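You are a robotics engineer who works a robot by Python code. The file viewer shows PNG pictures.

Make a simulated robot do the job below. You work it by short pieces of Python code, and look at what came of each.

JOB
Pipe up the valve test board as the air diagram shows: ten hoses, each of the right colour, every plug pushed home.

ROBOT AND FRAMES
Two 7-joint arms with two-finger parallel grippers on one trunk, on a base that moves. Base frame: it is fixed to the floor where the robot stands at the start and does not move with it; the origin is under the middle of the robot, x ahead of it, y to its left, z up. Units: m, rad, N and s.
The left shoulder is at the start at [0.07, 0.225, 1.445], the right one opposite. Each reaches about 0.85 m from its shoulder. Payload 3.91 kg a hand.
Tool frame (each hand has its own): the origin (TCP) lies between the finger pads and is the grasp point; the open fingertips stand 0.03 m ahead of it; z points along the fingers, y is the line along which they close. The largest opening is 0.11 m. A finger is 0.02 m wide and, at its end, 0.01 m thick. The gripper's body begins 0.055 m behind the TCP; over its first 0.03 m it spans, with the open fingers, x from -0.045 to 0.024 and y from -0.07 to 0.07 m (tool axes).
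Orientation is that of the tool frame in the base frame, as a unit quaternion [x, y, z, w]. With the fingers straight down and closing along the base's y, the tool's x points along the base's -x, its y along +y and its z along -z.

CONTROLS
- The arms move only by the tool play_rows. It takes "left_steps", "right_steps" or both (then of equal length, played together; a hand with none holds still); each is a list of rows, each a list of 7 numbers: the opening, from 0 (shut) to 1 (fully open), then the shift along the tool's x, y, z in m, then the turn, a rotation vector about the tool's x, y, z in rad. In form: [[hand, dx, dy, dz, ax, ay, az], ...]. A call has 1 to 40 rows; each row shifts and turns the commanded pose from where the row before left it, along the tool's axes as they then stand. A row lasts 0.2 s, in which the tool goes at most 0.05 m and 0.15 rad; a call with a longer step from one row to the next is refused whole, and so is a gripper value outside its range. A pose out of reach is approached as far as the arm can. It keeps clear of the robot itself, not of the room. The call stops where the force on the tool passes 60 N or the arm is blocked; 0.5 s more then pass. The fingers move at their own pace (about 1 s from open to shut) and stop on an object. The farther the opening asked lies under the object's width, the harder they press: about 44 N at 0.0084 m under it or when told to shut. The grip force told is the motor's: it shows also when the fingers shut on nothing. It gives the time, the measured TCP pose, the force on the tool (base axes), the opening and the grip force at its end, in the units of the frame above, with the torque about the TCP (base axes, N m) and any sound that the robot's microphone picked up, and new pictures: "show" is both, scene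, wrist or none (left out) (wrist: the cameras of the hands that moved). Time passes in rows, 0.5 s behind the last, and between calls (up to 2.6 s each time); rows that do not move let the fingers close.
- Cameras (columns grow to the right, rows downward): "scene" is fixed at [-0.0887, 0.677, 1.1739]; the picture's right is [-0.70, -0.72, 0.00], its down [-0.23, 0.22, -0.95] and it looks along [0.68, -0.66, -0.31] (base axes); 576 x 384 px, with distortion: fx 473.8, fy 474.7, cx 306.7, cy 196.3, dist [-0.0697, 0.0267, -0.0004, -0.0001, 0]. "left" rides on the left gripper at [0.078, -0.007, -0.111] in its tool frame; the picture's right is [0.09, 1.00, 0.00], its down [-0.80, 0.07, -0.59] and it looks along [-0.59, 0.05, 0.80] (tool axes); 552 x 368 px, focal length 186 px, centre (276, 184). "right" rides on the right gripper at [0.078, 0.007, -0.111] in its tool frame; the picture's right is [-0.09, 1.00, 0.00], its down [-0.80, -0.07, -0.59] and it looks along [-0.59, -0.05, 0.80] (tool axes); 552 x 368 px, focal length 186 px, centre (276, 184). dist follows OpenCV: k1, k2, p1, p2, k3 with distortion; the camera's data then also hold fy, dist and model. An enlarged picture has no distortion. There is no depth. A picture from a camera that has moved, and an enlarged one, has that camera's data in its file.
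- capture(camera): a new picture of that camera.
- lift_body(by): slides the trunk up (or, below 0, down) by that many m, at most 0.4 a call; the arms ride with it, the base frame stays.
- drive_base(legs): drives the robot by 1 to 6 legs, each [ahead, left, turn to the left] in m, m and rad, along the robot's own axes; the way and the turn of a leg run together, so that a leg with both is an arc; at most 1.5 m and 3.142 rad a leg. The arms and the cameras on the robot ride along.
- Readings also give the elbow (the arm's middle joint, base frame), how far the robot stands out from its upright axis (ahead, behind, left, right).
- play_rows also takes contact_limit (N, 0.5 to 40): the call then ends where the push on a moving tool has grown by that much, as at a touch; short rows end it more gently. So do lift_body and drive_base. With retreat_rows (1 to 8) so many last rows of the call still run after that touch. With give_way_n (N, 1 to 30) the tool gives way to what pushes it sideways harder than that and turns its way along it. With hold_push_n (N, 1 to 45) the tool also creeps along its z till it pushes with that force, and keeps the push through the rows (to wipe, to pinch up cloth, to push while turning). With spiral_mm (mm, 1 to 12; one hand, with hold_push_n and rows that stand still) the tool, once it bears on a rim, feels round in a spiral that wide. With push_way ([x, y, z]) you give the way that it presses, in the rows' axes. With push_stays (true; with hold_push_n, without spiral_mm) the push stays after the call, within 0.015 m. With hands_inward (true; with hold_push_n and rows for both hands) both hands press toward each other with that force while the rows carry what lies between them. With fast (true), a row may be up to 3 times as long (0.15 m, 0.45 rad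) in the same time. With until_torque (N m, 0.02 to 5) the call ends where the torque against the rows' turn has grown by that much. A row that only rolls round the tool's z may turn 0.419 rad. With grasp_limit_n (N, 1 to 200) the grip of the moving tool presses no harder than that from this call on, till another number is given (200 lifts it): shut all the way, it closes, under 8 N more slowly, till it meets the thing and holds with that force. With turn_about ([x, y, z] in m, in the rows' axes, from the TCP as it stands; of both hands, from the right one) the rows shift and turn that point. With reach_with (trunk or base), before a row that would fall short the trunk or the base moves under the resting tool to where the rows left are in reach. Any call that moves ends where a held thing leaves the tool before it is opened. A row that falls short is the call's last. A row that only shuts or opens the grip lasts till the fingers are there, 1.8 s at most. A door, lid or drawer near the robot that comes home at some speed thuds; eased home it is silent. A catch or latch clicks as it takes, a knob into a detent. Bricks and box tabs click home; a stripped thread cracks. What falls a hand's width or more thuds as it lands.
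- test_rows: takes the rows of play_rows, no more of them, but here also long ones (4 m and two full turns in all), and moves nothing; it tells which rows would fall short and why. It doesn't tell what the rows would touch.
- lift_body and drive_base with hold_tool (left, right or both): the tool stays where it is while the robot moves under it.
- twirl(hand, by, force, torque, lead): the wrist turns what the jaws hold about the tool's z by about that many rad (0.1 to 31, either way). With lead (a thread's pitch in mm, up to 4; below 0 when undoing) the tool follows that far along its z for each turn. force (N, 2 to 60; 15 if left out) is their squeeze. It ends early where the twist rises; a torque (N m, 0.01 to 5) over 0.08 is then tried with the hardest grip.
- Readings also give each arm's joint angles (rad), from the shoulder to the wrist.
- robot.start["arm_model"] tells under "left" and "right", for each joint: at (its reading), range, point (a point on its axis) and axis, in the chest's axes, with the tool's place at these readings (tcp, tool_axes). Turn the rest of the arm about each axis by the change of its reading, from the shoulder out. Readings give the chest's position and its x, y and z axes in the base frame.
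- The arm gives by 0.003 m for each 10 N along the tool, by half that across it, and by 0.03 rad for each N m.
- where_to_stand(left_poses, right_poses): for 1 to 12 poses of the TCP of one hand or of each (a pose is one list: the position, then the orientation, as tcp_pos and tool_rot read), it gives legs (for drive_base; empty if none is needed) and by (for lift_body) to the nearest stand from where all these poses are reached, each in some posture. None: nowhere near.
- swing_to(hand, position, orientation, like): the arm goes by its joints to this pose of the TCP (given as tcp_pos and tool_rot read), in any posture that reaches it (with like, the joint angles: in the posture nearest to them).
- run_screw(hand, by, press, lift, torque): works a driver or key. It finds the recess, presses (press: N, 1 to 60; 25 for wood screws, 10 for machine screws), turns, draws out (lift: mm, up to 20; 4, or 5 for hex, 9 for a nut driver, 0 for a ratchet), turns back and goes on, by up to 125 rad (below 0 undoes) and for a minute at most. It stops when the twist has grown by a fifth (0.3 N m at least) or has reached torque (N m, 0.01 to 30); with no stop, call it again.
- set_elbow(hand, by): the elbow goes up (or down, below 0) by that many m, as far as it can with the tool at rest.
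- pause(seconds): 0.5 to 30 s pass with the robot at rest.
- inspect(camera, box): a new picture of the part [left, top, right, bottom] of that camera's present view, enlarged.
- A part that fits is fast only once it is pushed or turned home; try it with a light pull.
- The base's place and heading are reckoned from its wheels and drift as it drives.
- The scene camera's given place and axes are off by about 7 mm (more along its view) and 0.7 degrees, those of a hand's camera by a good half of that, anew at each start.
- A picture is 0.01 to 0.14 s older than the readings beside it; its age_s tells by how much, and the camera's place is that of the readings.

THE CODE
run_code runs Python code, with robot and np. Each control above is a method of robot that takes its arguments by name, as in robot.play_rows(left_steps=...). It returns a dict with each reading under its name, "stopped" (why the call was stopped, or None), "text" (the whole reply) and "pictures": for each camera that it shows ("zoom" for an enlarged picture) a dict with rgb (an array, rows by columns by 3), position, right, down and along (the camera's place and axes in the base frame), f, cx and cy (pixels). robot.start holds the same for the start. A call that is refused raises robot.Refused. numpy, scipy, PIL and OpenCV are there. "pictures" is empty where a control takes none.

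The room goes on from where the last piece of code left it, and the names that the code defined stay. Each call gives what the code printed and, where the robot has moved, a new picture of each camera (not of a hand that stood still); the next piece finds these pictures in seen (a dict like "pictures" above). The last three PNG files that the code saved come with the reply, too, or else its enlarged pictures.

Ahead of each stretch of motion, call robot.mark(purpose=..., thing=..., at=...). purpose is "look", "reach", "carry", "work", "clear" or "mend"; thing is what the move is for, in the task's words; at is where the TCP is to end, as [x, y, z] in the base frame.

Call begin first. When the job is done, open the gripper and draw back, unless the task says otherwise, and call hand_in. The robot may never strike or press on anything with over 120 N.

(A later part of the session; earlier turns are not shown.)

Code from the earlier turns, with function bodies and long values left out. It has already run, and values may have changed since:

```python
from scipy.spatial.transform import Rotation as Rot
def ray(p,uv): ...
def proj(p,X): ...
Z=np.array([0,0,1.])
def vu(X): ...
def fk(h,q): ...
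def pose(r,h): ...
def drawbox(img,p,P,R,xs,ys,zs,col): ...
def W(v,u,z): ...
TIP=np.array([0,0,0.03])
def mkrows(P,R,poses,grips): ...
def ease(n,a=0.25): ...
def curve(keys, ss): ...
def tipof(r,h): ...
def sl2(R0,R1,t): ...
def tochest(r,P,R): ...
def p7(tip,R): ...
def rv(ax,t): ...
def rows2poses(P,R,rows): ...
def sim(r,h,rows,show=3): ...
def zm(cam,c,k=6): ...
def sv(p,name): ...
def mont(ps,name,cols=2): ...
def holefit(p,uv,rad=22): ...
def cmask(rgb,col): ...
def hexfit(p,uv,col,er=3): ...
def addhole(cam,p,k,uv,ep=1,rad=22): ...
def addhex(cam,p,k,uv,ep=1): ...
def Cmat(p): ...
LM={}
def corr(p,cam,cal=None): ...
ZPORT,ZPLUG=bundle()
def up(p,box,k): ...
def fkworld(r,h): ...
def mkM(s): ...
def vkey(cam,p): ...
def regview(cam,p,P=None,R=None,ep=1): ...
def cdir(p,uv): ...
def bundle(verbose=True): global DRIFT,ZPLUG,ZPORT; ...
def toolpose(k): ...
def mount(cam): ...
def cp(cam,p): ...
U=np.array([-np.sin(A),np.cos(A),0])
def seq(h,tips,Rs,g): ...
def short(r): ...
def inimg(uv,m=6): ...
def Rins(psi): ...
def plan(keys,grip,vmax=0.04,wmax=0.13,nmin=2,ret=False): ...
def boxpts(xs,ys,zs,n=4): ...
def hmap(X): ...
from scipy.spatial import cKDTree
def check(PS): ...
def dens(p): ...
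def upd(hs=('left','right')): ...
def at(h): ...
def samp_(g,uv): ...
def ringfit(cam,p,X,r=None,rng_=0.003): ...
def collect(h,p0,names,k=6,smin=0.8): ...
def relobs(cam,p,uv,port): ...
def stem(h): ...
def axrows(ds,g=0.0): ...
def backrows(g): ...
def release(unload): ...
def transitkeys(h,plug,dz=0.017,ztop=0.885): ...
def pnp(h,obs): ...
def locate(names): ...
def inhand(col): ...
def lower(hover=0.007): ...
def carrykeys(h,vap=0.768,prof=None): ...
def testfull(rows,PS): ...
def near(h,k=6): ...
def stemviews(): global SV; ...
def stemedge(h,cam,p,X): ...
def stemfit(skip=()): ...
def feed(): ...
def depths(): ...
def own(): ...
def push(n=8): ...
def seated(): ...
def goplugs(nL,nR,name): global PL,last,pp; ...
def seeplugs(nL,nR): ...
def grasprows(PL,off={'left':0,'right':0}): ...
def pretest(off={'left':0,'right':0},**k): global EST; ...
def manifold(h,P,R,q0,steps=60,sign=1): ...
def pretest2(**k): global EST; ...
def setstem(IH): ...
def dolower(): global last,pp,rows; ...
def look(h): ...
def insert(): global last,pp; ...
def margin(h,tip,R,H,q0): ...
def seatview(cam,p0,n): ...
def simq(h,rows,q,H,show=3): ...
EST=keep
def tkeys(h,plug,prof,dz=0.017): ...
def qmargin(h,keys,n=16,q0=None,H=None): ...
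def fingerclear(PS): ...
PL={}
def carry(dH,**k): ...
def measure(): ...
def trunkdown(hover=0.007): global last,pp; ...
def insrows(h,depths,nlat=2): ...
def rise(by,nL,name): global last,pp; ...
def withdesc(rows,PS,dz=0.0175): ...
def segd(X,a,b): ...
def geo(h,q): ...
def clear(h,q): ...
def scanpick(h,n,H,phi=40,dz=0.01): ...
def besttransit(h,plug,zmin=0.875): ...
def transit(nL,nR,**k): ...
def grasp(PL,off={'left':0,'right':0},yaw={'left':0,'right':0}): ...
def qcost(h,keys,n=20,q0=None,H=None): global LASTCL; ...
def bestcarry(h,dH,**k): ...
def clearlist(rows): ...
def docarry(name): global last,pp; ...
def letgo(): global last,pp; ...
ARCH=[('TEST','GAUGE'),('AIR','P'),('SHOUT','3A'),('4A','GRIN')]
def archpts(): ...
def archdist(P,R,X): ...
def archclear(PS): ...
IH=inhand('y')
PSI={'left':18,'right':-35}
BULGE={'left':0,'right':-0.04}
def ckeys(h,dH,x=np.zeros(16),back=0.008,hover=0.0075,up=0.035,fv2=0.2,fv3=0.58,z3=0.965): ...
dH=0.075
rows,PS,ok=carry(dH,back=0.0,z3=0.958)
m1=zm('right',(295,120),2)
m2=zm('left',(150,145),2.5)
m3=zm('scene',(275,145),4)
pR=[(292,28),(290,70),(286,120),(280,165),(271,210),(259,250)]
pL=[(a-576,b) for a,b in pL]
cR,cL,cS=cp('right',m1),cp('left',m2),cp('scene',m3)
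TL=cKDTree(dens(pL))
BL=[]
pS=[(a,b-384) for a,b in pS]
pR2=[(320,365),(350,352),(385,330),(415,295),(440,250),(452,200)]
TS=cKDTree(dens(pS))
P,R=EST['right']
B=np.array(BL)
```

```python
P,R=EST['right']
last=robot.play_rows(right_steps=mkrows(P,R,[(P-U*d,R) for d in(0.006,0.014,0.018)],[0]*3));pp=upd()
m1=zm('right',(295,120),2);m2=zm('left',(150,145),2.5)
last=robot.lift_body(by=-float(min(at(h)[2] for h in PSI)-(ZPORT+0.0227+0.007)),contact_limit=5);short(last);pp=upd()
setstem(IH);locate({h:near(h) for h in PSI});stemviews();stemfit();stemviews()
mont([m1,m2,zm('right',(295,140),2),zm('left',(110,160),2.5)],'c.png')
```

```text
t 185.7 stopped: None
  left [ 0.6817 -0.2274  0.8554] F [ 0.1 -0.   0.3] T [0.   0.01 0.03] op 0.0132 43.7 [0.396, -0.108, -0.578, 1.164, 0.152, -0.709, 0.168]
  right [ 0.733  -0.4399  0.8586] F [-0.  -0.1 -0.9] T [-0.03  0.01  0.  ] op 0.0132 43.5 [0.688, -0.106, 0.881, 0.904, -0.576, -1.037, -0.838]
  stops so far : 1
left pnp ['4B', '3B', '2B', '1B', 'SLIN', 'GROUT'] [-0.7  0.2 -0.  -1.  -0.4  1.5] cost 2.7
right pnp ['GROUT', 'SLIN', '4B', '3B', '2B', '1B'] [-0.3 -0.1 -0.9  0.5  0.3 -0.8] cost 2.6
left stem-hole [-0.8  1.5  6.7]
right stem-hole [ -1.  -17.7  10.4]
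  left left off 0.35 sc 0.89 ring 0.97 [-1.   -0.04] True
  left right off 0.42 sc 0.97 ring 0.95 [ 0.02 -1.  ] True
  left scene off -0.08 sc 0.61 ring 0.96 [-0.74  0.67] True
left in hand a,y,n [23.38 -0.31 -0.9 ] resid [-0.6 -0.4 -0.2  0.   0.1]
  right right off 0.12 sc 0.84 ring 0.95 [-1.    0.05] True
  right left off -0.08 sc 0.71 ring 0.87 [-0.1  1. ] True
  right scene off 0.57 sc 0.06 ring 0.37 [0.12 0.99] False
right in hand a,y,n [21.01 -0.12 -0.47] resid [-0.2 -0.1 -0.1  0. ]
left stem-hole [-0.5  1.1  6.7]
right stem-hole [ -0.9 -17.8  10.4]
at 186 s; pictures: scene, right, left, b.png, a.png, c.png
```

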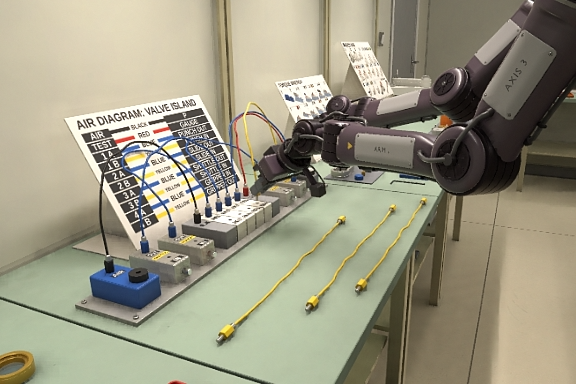

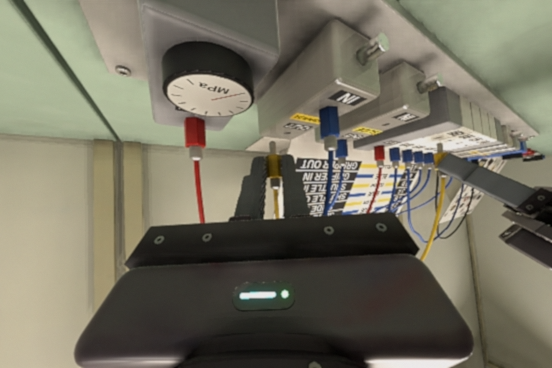

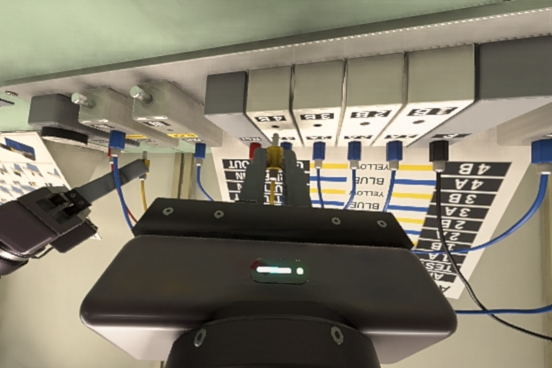

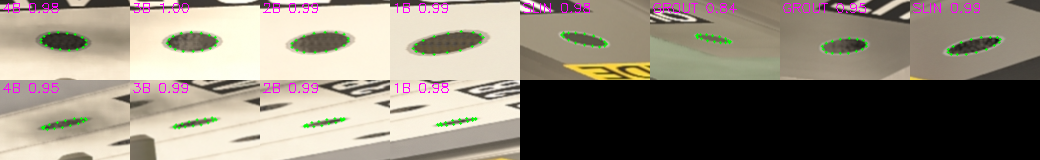

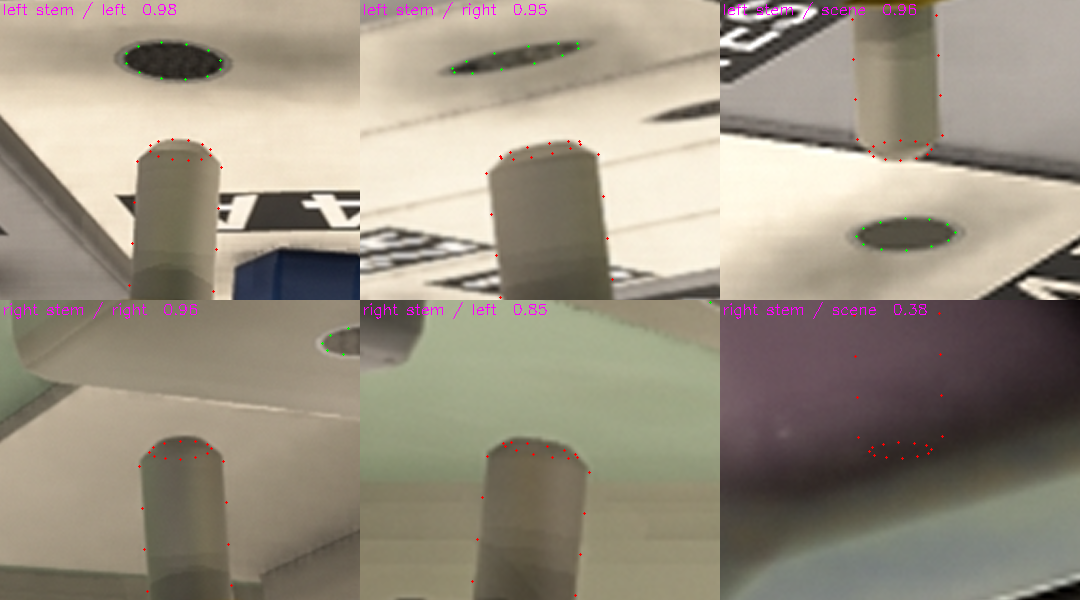

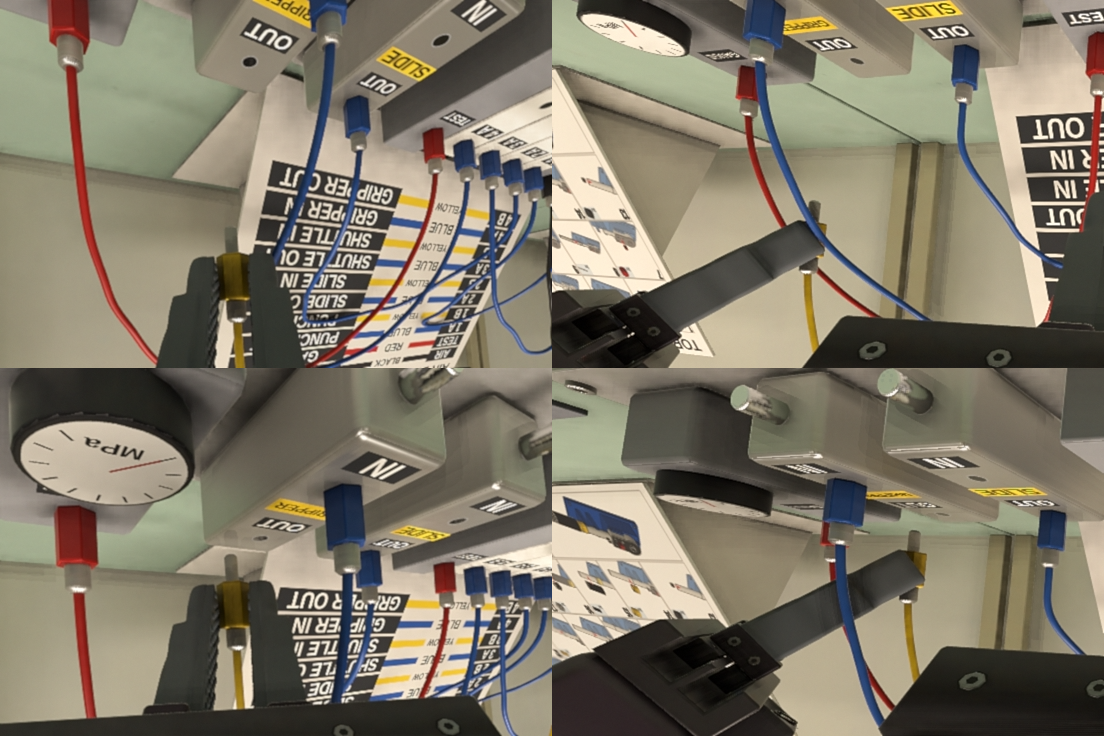

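```python
P,R=EST['right'];d=LM['GROUT']+0.0065*Z-stem('right')
last=robot.play_rows(right_steps=mkrows(P,R,[(P+d*f,R) for f in(0.3,0.75,1)],[0]*3));short(last);pp=upd()
locate({h:near(h) for h in PSI});stemviews();stemfit();stemviews()
```

```text
t 186.6 stopped: None
  left [ 0.6815 -0.227   0.8551] F [-0.2  0.5 -1.5] T [0.   0.   0.05] op 0.0132 43.3 [0.396, -0.108, -0.578, 1.164, 0.152, -0.709, 0.168]
  right [ 0.7329 -0.4206  0.8538] F [0.1 0.5 0.7] T [-0.01  0.01  0.01] op 0.0132 43.7 [0.67, -0.136, 0.85, 0.92, -0.553, -1.014, -0.833]
  stops so far : 1
left pnp ['4B', '3B', '2B', '1B', 'SLIN'] [-0.7 -0.2 -0.3 -1.1 -0.2  0.5] cost 1.8
right pnp ['SLIN', '4B', '3B', '2B', '1B'] [ 0.1 -0.3 -0.1  0.6  0.2  0.3] cost 0.5
left stem-hole [-0.8  1.   6.3]
right stem-hole [0.1 0.9 6.4]
  left left off -0.03 sc 0.91 ring 0.97 [-1.   -0.04] True
  left right off -0.00 sc 0.97 ring 0.95 [ 0. -1.] True
  left scene off -0.08 sc 0.66 ring 0.96 [-0.74  0.67] True
left in hand a,y,n [23.38 -0.26 -0.92] resid [ 0.1 -0.  -0.2  0.2  0.2]
  right right off 0.45 sc 0.74 ring 0.77 [-1.    0.05] True
  right left off 0.77 sc 0.79 ring 0.67 [-0.14  0.99] True
  right scene off 2.77 sc 0.05 ring 0.33 [0.11 0.99] False
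right in hand a,y,n [21.01 -0.51  0.25] resid [-0.8  0.7 -0.2 -0.1]
left stem-hole [-0.8  1.   6.3]
right stem-hole [-0.3  0.1  6.4]
at 187 s; pictures: scene, right, b.png, a.png
```

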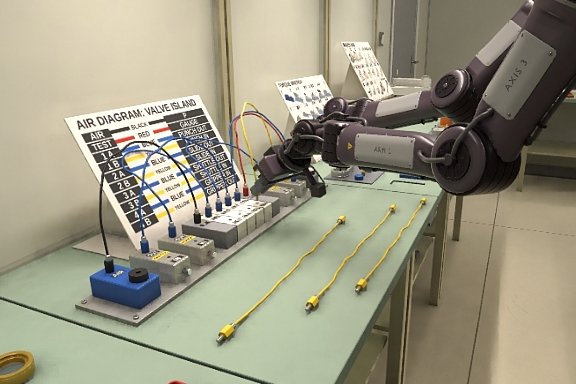

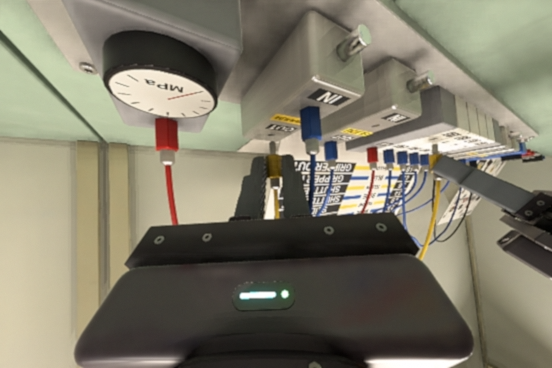

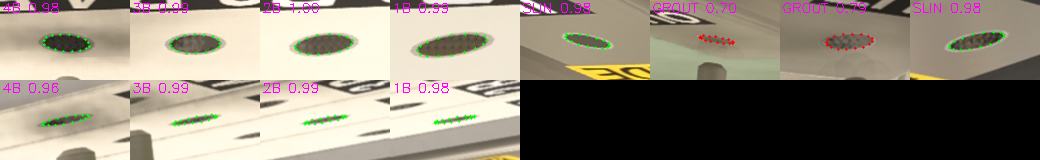

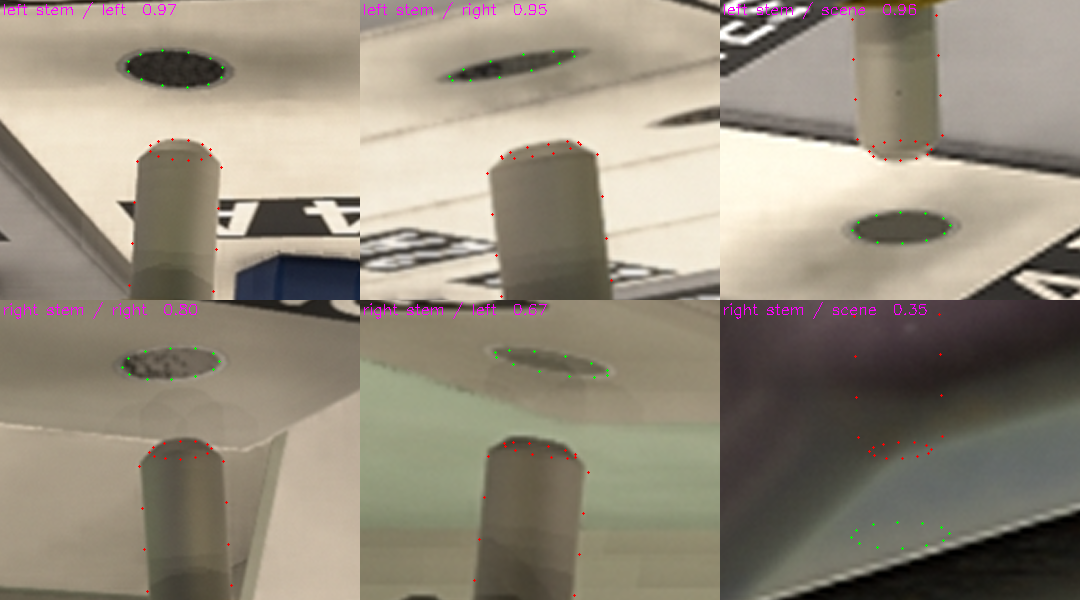

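```python
insert()
```

```text
t 188.6 stopped: None
  left [ 0.6828 -0.2289  0.8472] F [-1.1  0.8  1.5] T [-0.01  0.02 -0.03] op 0.0132 44.0 [0.4, -0.113, -0.579, 1.122, 0.154, -0.661, 0.171]
  right [ 0.7344 -0.4215  0.8449] F [0.9 0.1 3. ] T [ 0.03 -0.11 -0.01] op 0.0132 44.1 [0.672, -0.117, 0.85, 0.871, -0.548, -0.979, -0.848]
  stops so far : 1
stem-hole {'left': array([ 1.6, -0.9, -3. ]), 'right': array([ 0.9,  0. , -2.6])}
t 190.3 stopped: None
  left [ 0.6818 -0.229   0.8363] F [-3.3  1.4 16.8] T [-0.01 -0.21  0.01] op 0.0132 43.4 [0.41, -0.122, -0.578, 1.058, 0.154, -0.597, 0.178]
  right [ 0.7339 -0.4214  0.8347] F [-0.6  0.4 16.6] T [ 0.26 -0.19  0.01] op 0.0132 44.3 [0.684, -0.082, 0.846, 0.784, -0.538, -0.922, -0.876]
  heard : snap, snap
  stops so far : 1
stem-hole {'left': array([  1.5,  -0.5, -12.8]), 'right': array([  0.8,  -0.2, -13. ])}
at 190 s; pictures: scene, right, left, a.png
```

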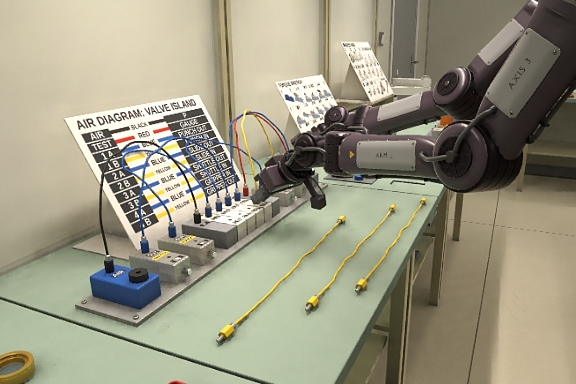

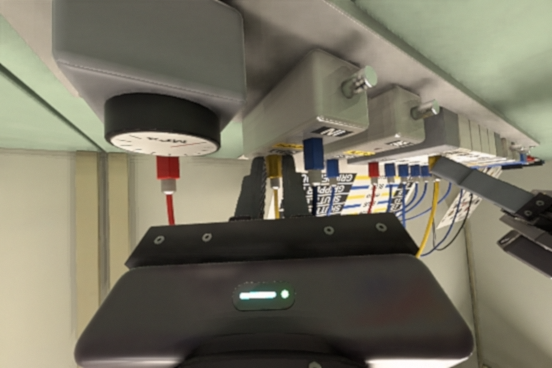

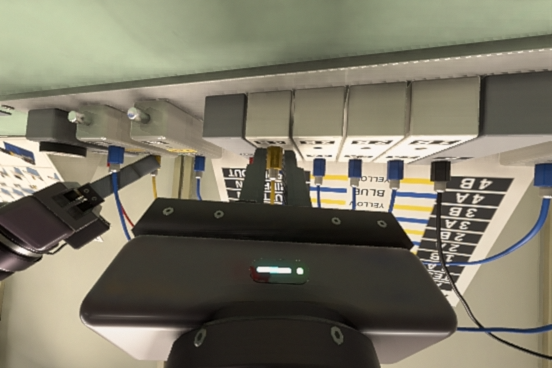

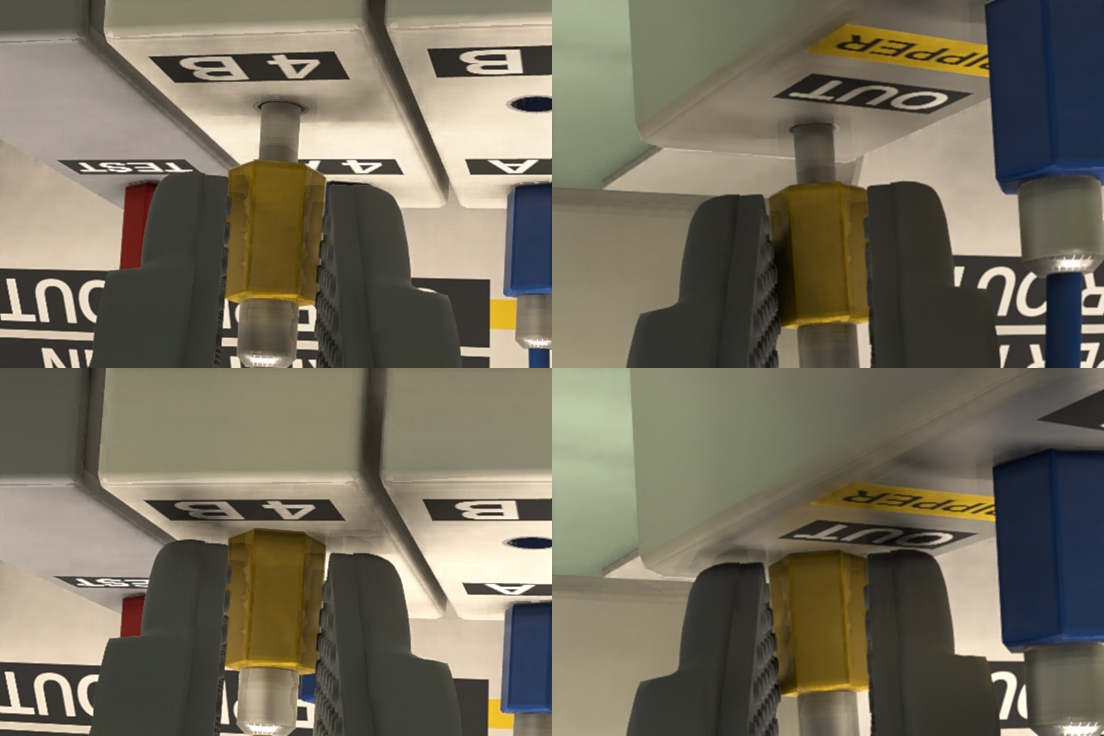

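```python
letgo()
```

```text
t 192.7 stopped: None
  left [ 0.66   -0.2209  0.8604] F [-0.  -0.3 -0.6] T [-0.01  0.    0.01] op 0.0204 0.1 [0.316, -0.066, -0.595, 1.293, 0.178, -0.733, 0.15]
  right [ 0.7129 -0.4351  0.8604] F [-0.1  0.  -0.5] T [-0.01  0.01 -0.01] op 0.0207 0.0 [0.628, -0.161, 0.885, 1.037, -0.635, -1.079, -0.784]
  stops so far : 1
left pnp ['3B', '2B', '1B', 'SLIN'] [-1.1  0.3  0.4 -0.5 -0.1  0.4] cost 2.3
right pnp ['SLIN', '3B', '2B', '1B'] [-0.  -0.1  0.1  0.4  0.2  0.1] cost 0.4
at 193 s; pictures: scene, right, left, b.png, c.png, a.png
```

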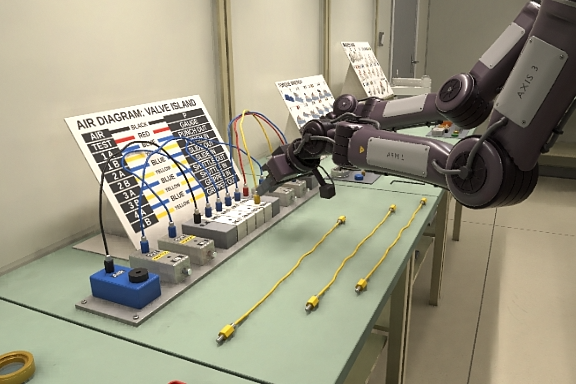

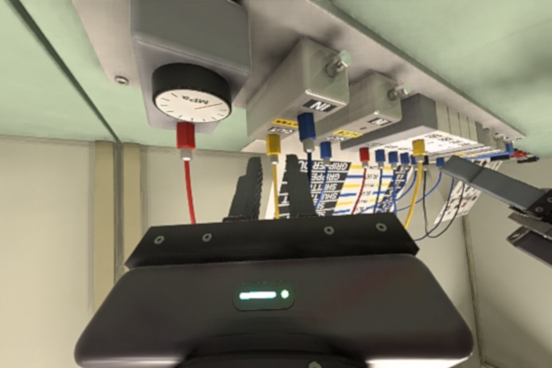

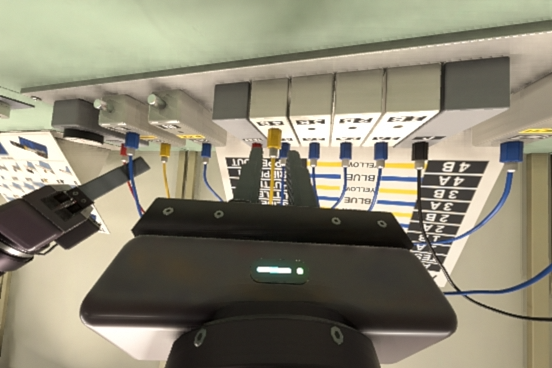

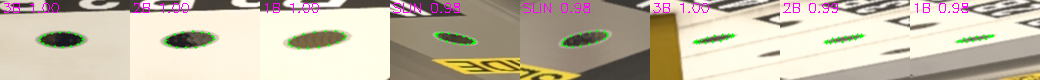

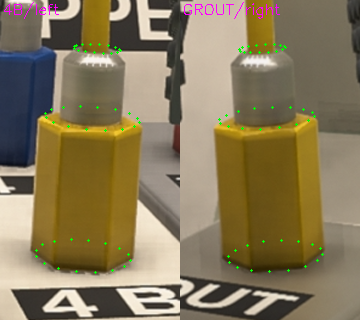

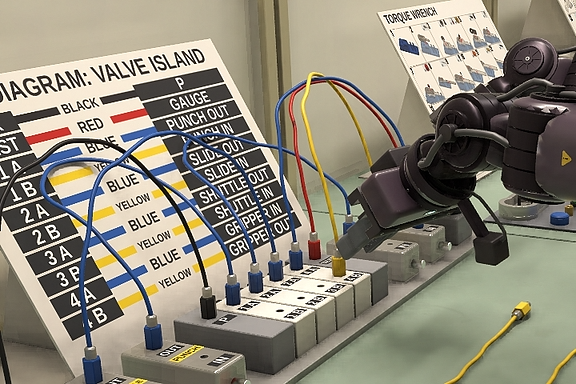

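```python
ARCH.append(('4B','GROUT'))
def acost(h,keys,X,need=0.02,n=14,s0=0.0):
    P,R=EST[h];d=np.array([archdist(P_,R_,X) for P_,R_ in curve([(0,P+R@TIP,R)]+keys,np.linspace(s0,1,n+1)[1:])]);return ((np.maximum(0,need-d)*100)**2).sum()*0.3
def besttransit(h,plug,zmin=0.875):
    z0=at(h)[2];base=np.array([0.5,0.35,0.33,max(zmin,min(z0,0.90)),0.93,0.9,0.8,0.835]);XA=archpts()[::2]
    def mk(x):
        pr=base+x[:8]*np.array([.1,.18,.1,.01,.03,.05,.07,.005]);pr[3]=max(pr[3],zmin);pr[7]=max(pr[7],0.825);pr[[4,5,6]]=np.minimum(pr[[4,5,6]],1);pr[[0,1,2]]=np.clip(pr[[0,1,2]],[0.35,-0.1,0.1],0.75)
        ks=tkeys(h,plug,(pr[:4],pr[4:]))
        for i in range(2): ks[i]=(ks[i][0],ks[i][1],Rot.from_rotvec(x[8+3*i:11+3*i]*(0.15,0.08)[i]).as_matrix()@ks[i][2])
        return ks
    def f(x): k=mk(x);return qcost(h,k)[0]+0.01*(x**2).sum()+acost(h,k,XA,n=24)
    best=np.zeros(14);fb=f(best);sg=1.0;g=np.random.default_rng(1);f0=fb
    for it in range(14):
        X=best+sg*g.normal(size=(16,14));F=np.array([f(x) for x in X]);o=np.argsort(F)[:4];m=X[o].mean(0);fm=f(m)
        for x,fx in((X[o[0]],F[o[0]]),(m,fm)):
            if fx<fb: best,fb=x,fx
        sg*=0.86
    c,mg,q=qcost(h,mk(best));print(h,'cost %.2f->%.2f margin %.2f'%(f0,fb,mg),LASTCL.round(3),q.round(2),best.round(1));return mk(best)
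rise(0.09,'y2L','second yellow')
rows,PS,ok=transit('y2L','y2R',zmin=0.90);clearlist(rows);archclear(PS)
```

```text
t 194.3 stopped: None
  left [ 0.6596 -0.2204  0.9521] F [-0.  -0.3  0.3] T [-0.01  0.02 -0.01] op 0.0204 0.1 [0.316, -0.063, -0.599, 1.3, 0.178, -0.737, 0.154]
  right [ 0.7127 -0.4352  0.9495] F [ 0.2  0.3 -0.7] T [-0.01 -0.01  0.03] op 0.0207 0.1 [0.628, -0.164, 0.885, 1.04, -0.635, -1.082, -0.784]
  stops so far : 1
H 1.3807
left cost 0.23->0.19 margin 0.36 [0.082 0.203] [ 0.47  0.43 -0.78  1.04 -0.47 -1.5  -0.58] [-0.3 -0.4  0.2 -0.3 -0.2 -0.5  0.5 -0.3  0.5  0.1  0.1  0.9 -0.1  0.1]
right cost 3.77->0.70 margin 0.27 [0.076 0.188] [ 0.62 -0.07 -0.98  0.68 -0.26 -1.63 -0.54] [-1.  -2.6  0.5  1.8 -0.5  0.7  0.6 -0.8 -0.4  0.2  0.2  0.3  0.9 -0.3]
20
left body clear mm [172, 174, 177, 181, 186, 180, 173, 167, 160, 153, 139, 126, 113, 100, 89, 79, 71, 67, 64, 62]
right body clear mm [146, 160, 164, 173, 176, 171, 173, 179, 170, 179, 161, 143, 127, 111, 96, 83, 71, 67, 64, 63]
hands apart mm [160, 167, 177, 190, 205, 218, 222, 217, 202, 179, 154, 131, 109, 92, 81, 70, 56, 56, 56, 56]
left finger clear mm [116, 113, 110, 117, 132, 122, 113, 103, 94, 84, 72, 61, 51, 42, 35, 29, 25, 20, 18, 16]
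right finger clear mm [115, 113, 111, 107, 102, 101, 97, 93, 115, 101, 84, 68, 54, 44, 36, 30, 25, 21, 18, 16]
every row is in reach
left cam [128, 125, 121, 115, 108, 102, 96, 91, 86, 83, 82, 81, 82, 82, 84, 86, 87, 87, 88, 88] elbow min 196
right cam [120, 118, 116, 113, 110, 107, 104, 100, 97, 93, 89, 84, 81, 79, 77, 76, 76, 77, 78, 78] elbow min 187
left arch clear mm [28, 34, 44, 58, 78, 100, 123, 129, 134, 139, 146, 150, 153, 157, 162, 166, 167, 167, 167, 167]
right arch clear mm [10, 12, 13, 20, 31, 40, 44, 46, 51, 48, 74, 84, 90, 94, 103, 111, 116, 116, 115, 115]
at 194 s; pictures: scene, right, left
```

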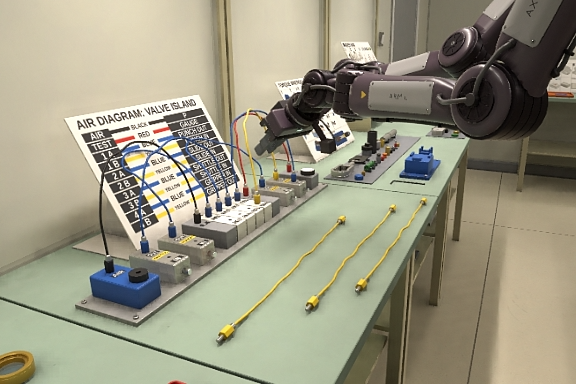

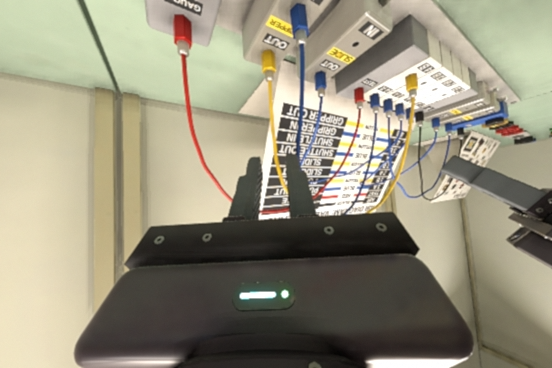

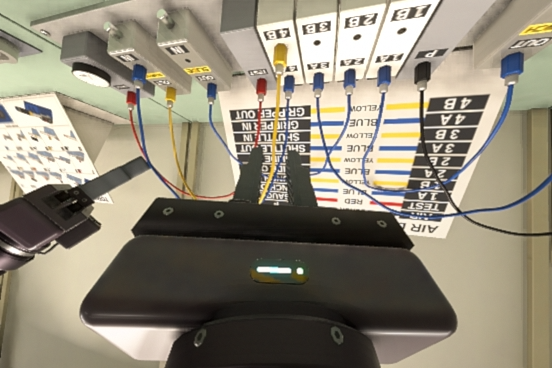

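```python
PICKPORTS={'left':['SHIN'],'right':['SLIN']}
if ok: goplugs('y2L','y2R','second yellow')
```

```text
t 199.5 stopped: None
  left [0.5082 0.1777 0.8044] F [-0.1 -0.1 -0.4] T [-0.02  0.02  0.02] op 0.0204 0.1 [0.473, 0.433, -0.792, 1.033, -0.483, -1.497, -0.567]
  right [ 0.5067 -0.3032  0.8054] F [-0.2 -0.8 -1. ] T [ 0.02  0.02 -0.01] op 0.0207 0.1 [0.618, -0.061, -0.976, 0.681, -0.278, -1.63, -0.522]
  stops so far : 1
left pnp ['SHIN'] [ 0.1 -0.4  0.1 -0.  -0.1 -0.3] cost 0.3
right pnp ['SLIN'] [ 0.3  0.4  0.4  0.  -0.3  0.3] cost 0.6
left y2L plug [0.5065 0.1782 0.7878] vs map [-0.4 -0.3  0.1] from tip [ -1.5   0.7 -17.5]
right y2R plug [ 0.5069 -0.3019  0.7878] vs map [ 0.6 -0.4  0. ] from tip [ -0.1   0.4 -17.7]
at 200 s; pictures: scene, right, left, b.png, a.png
```

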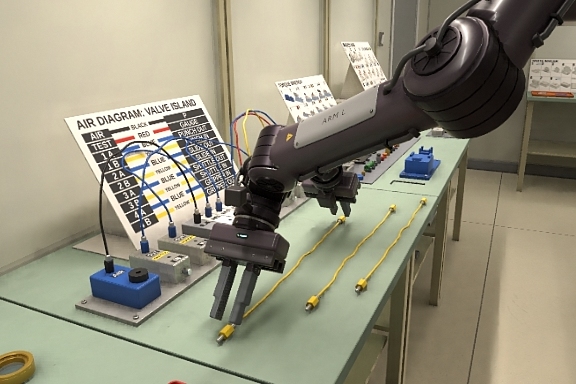

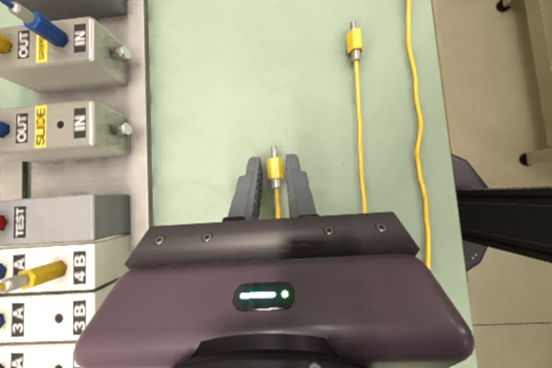

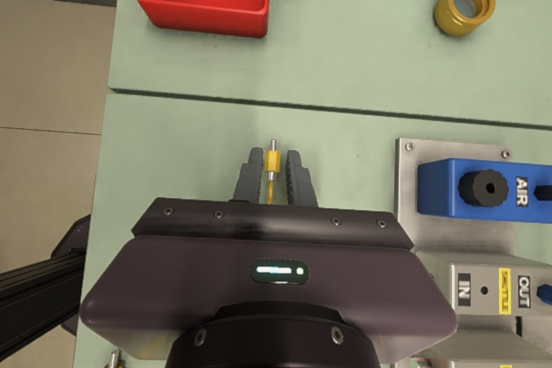

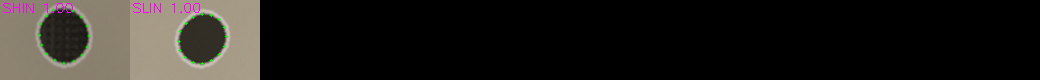

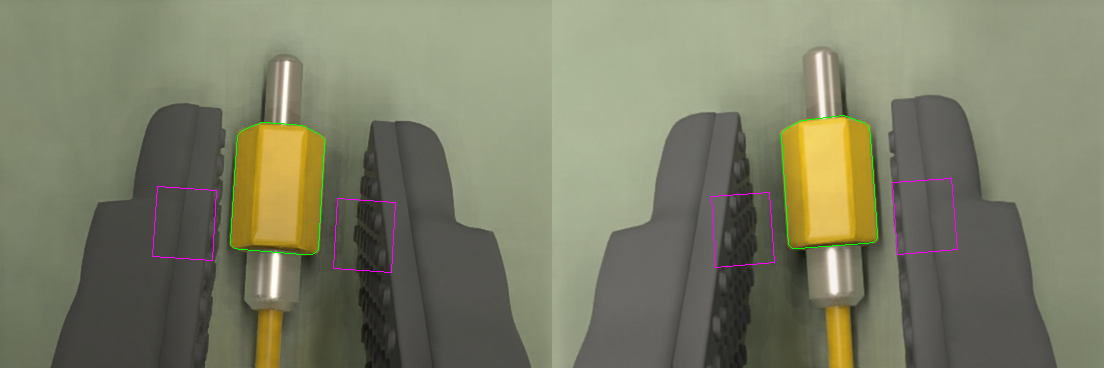

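```python
last=grasp(PL);short(last);pp=upd();locate(PICKPORTS);IH=inhand('y')
PORT={'left':'PUIN','right':'1B'};PSI={'left':32,'right':-26};BULGE={'left':0,'right':0}
def ckeys(h,dH,x=np.zeros(16),back=0.012,hover=0.0075,up=0.035,fv2=0.3,fv3=0.72,z3=0.945):
    P,R=EST[h];a=at(h);b=vu(LM[PORT[h]]);R1=Rins(PSI[h]);Rt=rv(U,np.radians(7))@R1;ze=b[2]+0.0227+hover+dH;ks=[]
    z4=max(ze+0.006,z3-0.02);se=1-min(0.24,0.08+(z4-ze)*2.2)
    for i,(s,fv,fu,z,fr) in enumerate([(0.15,max(0,0.03+0.02*x[13]),0.07,a[2]+up,0.07+0.02*x[14]),(0.48,fv2+0.04*x[0],0.42+0.04*x[1],0.912+0.004*x[15],0.48),(0.80,fv3+0.03*x[2],0.8+0.04*x[3],z3,0.9),(1,1,0.97,z4,1)]):
        Rk=sl2(R,Rt,max(0,fr))
        if i in(1,2): Rk=Rot.from_rotvec(x[1+3*i:4+3*i]*0.07).as_matrix()@Rk
        if i==0: Rk=Rot.from_rotvec(x[10:13]*0.03).as_matrix()@Rk
        ks.append((s*se,W(a[0]+(b[0]+back-a[0])*fv,a[1]+(b[1]-a[1])*fu+BULGE[h]*[0,0.3,1,0.2][i],z),Rk))
    return ks+[(1,W(b[0],b[1],ze),R1)]
dH=0.0;rows,PS,ok=carry(dH);clearlist(rows);archclear(PS);fingerclear(PS)
```

```text
t 201.4 stopped: None
  left [0.5041 0.1796 0.7864] F [0.5 0.1 0.4] T [ 0.01 -0.    0.  ] op 0.0134 44.0 [0.49, 0.412, -0.831, 0.956, -0.452, -1.44, -0.564]
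  right [ 0.5076 -0.302   0.7875] F [-0.1 -0.4  1.9] T [-0.04  0.04 -0.01] op 0.0133 44.3 [0.648, -0.119, -1.009, 0.532, -0.241, -1.539, -0.529]
  stops so far : 1
left pnp ['SHIN'] [ 0.8 -0.7  1.6 -0.  -0.7 -0.5] cost 4.5
right pnp ['SLIN'] [-0.1 -0.1 -0.1  0.   0.1 -0. ] cost 0.0
left hex centre in hand a,y [ 0.29 -0.2 ] n by height -0.15
right hex centre in hand a,y [0.98 0.09] n by height 0.51
left cost 0.46->0.39 margin 0.19 [0.083 0.173] [ 0.42 -0.18  0.6   0.96 -0.56 -0.73 -0.68] [ 0.7  0.2  0.1  0.   0.6 -0.1  0.1  0.7  0.5  0.2 -0.1 -0.1  0.1  0.1 -0.1 -0.1]
right cost 2.30->0.80 margin 0.22 [0.075 0.162] [ 0.45 -0.18 -0.41  0.8  -0.02 -0.4   0.02] [ 1.   0.5  0.2  0.2  0.8 -1.8  0.4 -0.9 -2.2 -1.4  1.1  0.6  0.7  0.8  0.6 -0.3]
26
left body clear mm [50, 56, 64, 76, 91, 114, 139, 161, 181, 197, 206, 212, 216, 219, 207, 193, 163, 148, 135, 124, 110, 97, 86, 77, 70, 66]
right body clear mm [48, 55, 64, 77, 93, 115, 137, 157, 176, 187, 192, 197, 201, 203, 199, 191, 183, 150, 136, 125, 111, 98, 98, 89, 81, 77]
hands apart mm [58, 61, 65, 68, 73, 89, 102, 113, 125, 137, 149, 150, 145, 127, 109, 94, 79, 70, 71, 68, 66, 65, 63, 62, 61, 61]
span [479, 476, 471, 464, 453, 436, 412, 385, 357, 329, 303, 276, 248, 222, 198, 175, 151, 133, 127, 125, 123, 121, 120, 119, 118, 117]
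every row is in reach
left cam [90, 89, 88, 86, 85, 84, 83, 83, 83, 84, 86, 88, 91, 94, 99, 103, 108, 114, 118, 121, 125, 129, 132, 134, 136, 137] elbow min 172
right cam [82, 80, 78, 77, 76, 74, 74, 75, 78, 81, 85, 90, 95, 102, 109, 115, 121, 126, 130, 134, 138, 141, 144, 147, 148, 149] elbow min 160
left arch clear mm [168, 167, 166, 163, 160, 157, 150, 139, 128, 120, 113, 107, 102, 91, 76, 59, 42, 35, 38, 43, 50, 56, 58, 60, 61, 63]
right arch clear mm [114, 113, 111, 109, 105, 101, 97, 94, 93, 89, 81, 74, 70, 69, 69, 63, 45, 37, 39, 44, 42, 42, 43, 44, 45, 46]
left finger clear mm [2, 7, 14, 23, 36, 52, 71, 90, 107, 121, 131, 139, 146, 152, 124, 112, 106, 96, 87, 76, 64, 52, 41, 32, 26, 22]
right finger clear mm [1, 6, 13, 23, 35, 51, 69, 88, 105, 118, 126, 134, 142, 148, 126, 112, 104, 97, 87, 76, 64, 52, 41, 32, 26, 22]
at 201 s; pictures: scene, right, left, b.png, a.png
```

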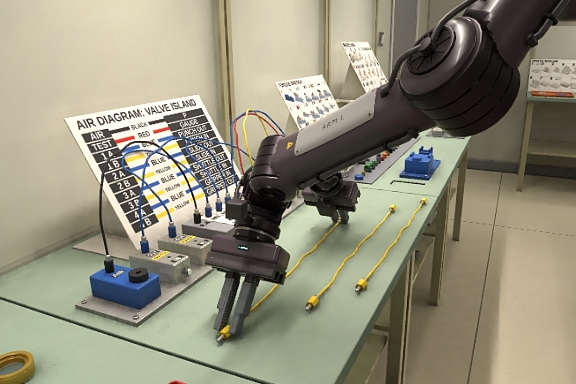

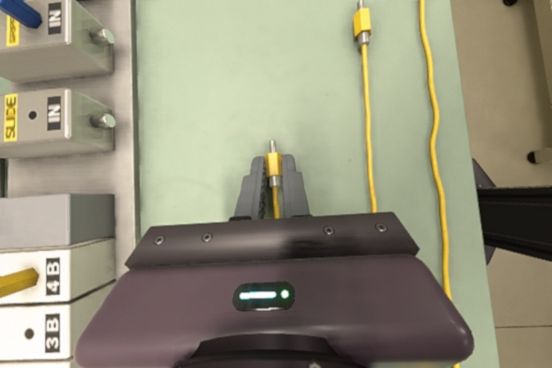

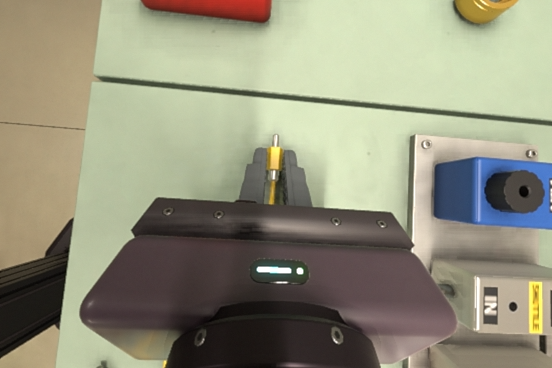

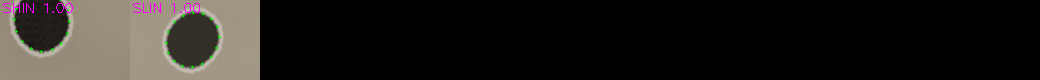

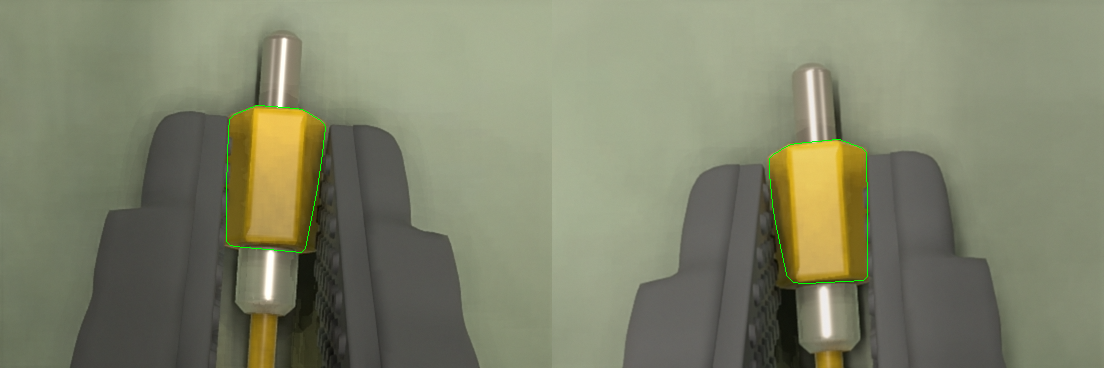

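```python
ALL=rows;K=19
rows={k:v[:K] for k,v in ALL.items()}
if ok: docarry('yellow')
```

```text
t 205.8 stopped: None
  left [0.6956 0.0064 0.9196] F [-0.1 -0.8 -0.5] T [0.04 0.   0.  ] op 0.0134 44.2 [0.468, -0.175, 0.532, 1.108, -0.579, -0.983, -0.475]
  right [ 0.6929 -0.1203  0.9217] F [-0.6 -0.3 -0.7] T [0.   0.   0.01] op 0.0133 43.7 [0.469, -0.164, -0.367, 1.005, -0.124, -0.721, 0.094]
  stops so far : 1
at 206 s; pictures: scene, right, left, a.png
```

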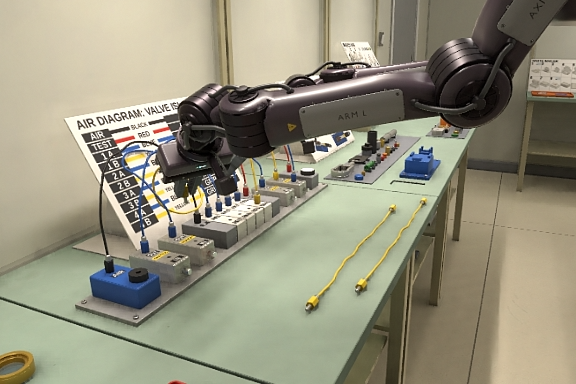

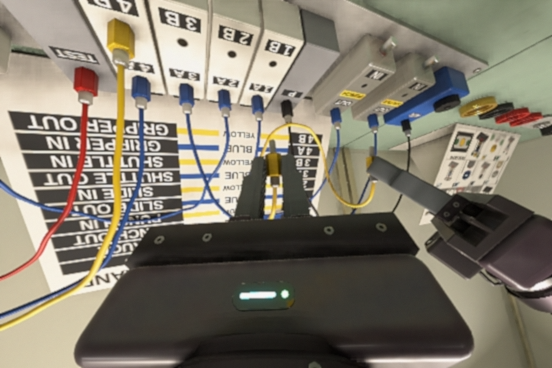

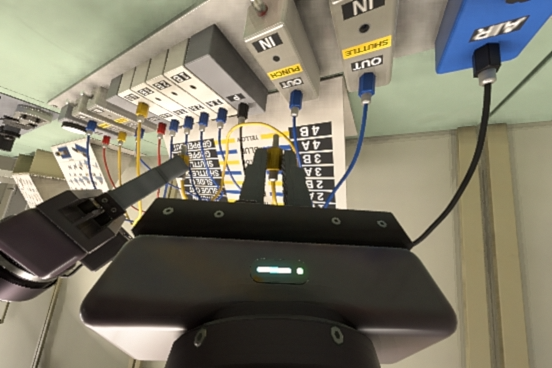

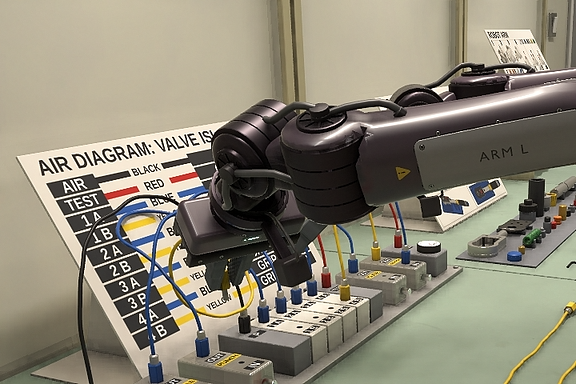

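```python
keys={}
for h,du in(('left',0.025),('right',-0.045)):
    a=at(h);keys[h]=[(1,W(0.612,a[1]+du,0.94),rv(U,np.radians(3))@Rins(PSI[h]))]
rows,PS=plan(keys,{'left':0,'right':0},vmax=0.025,ret=True);check(PS);clearlist(rows);t=robot.test_rows(**rows)['text'];print(t)
if t.startswith('every'):
    robot.mark(purpose='mend',thing='free the yellow loop from the black hose',at=PS['left'][-1][0].tolist())
    last=robot.play_rows(**rows);short(last);pp=upd();sv(zm('scene',(215,150),1.9),'a.png')
```

```text
left body clear mm [136, 161, 163, 166, 168]
right body clear mm [149, 161, 164, 167, 168]
hands apart mm [78, 96, 113, 130, 139]
left cam [117, 114, 112, 110, 109] elbow min 141
right cam [129, 128, 126, 125, 125] elbow min 173
every row is in reach
t 208.4 stopped: None
  left [0.6108 0.0319 0.9409] F [-0.3  0.1  0.4] T [0.03 0.01 0.01] op 0.0134 44.1 [0.185, -0.099, 0.485, 1.48, -0.979, -0.901, -0.054]
  right [ 0.6114 -0.165   0.9399] F [-0.1  0.4 -0.4] T [ 0.02 -0.02 -0.01] op 0.0133 44.1 [0.131, -0.016, -0.391, 1.515, -0.131, -0.812, 0.094]
  stops so far : 1
at 208 s; pictures: scene, right, left, a.png
```

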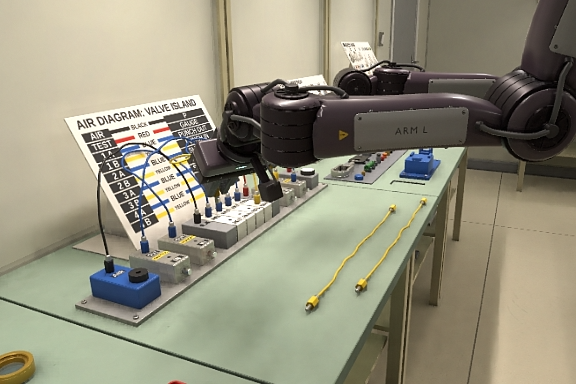

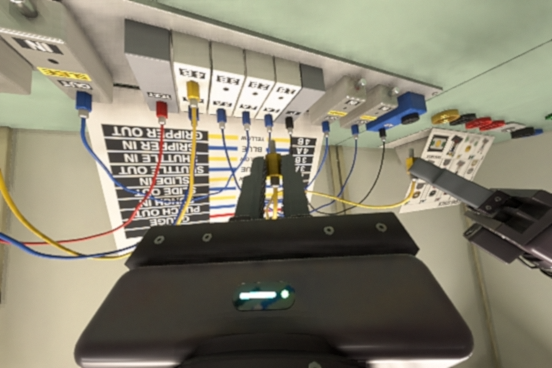

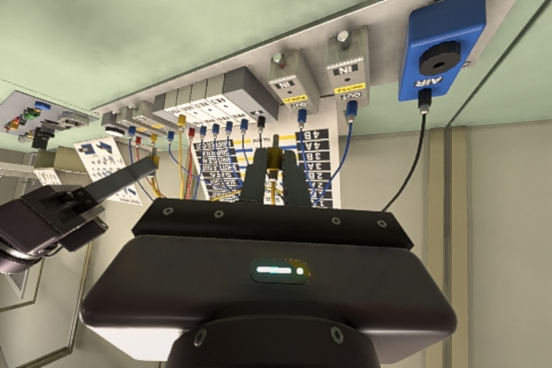

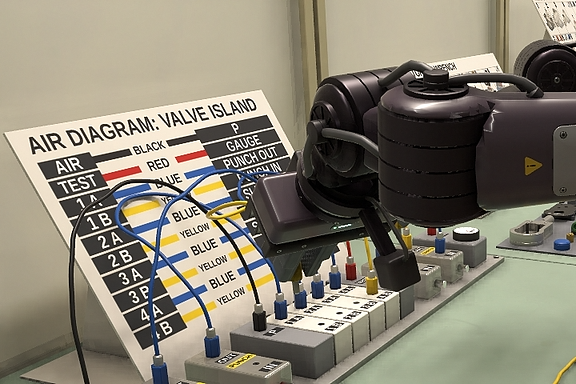

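```python
m1=zm('right',(320,180),3);m2=zm('left',(260,180),3);m3=zm('scene',(185,155),6)
mont([m1,m2,m3],'a.png')
```

```text
at 208 s; pictures: a.png
```

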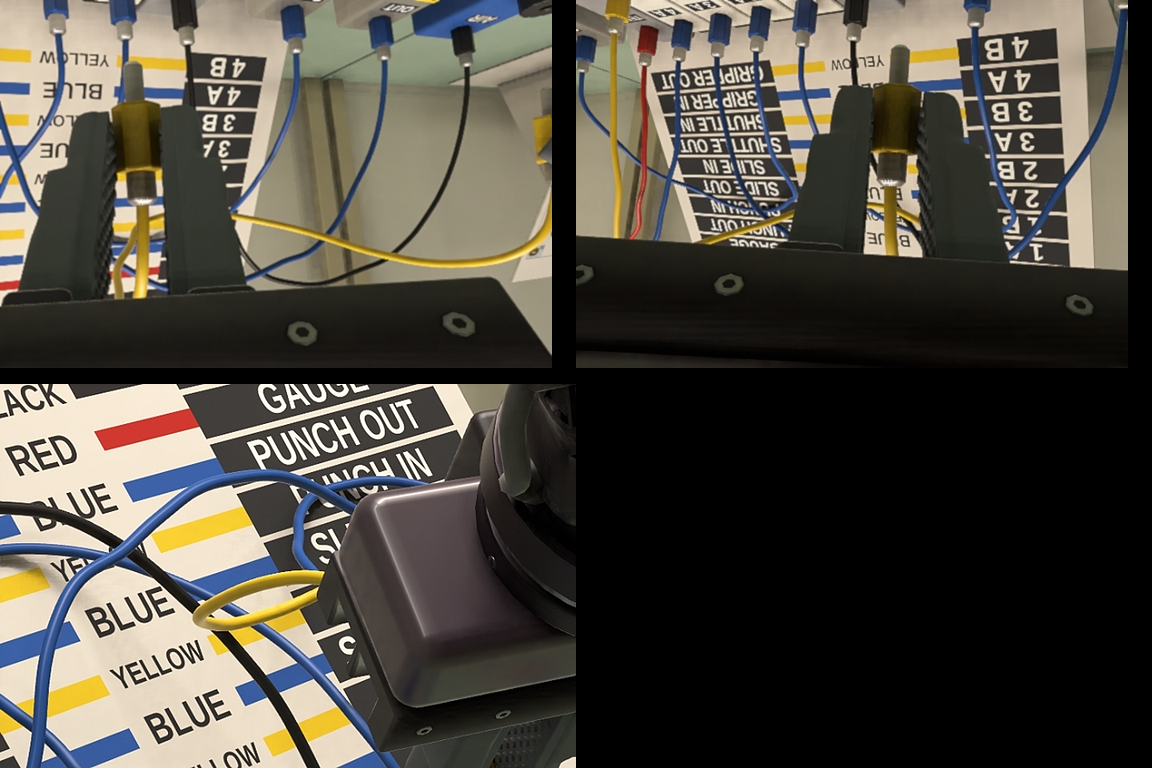

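```python
keys={}
for h in PSI:
    a=at(h);keys[h]=[(1,W(0.607,a[1],0.878),Rins(PSI[h]))]
rows,PS=plan(keys,{'left':0,'right':0},vmax=0.022,ret=True);check(PS);clearlist(rows);t=robot.test_rows(**rows)['text'];print(t)
if t.startswith('every'):
    last=robot.play_rows(**rows);short(last);pp=upd();sv(zm('scene',(215,160),2.2),'a.png')
```

```text
left body clear mm [154, 133, 112, 99]
right body clear mm [155, 134, 112, 99]
hands apart mm [139, 139, 139, 139]
left cam [121, 126, 130, 133] elbow min 206
right cam [128, 132, 137, 140] elbow min 212
every row is in reach
t 210.3 stopped: None
  left [0.6088 0.0327 0.8779] F [-0.  -0.3 -0.7] T [0.03 0.01 0.02] op 0.0134 44.0 [0.136, -0.073, 0.447, 1.325, -0.813, -0.698, -0.267]
  right [ 0.6083 -0.1647  0.8779] F [-0.2  0.2  0.9] T [0.02 0.   0.  ] op 0.0133 44.4 [0.119, -0.002, -0.442, 1.342, -0.045, -0.571, 0.054]
  stops so far : 1
at 210 s; pictures: scene, right, left, a.png
```

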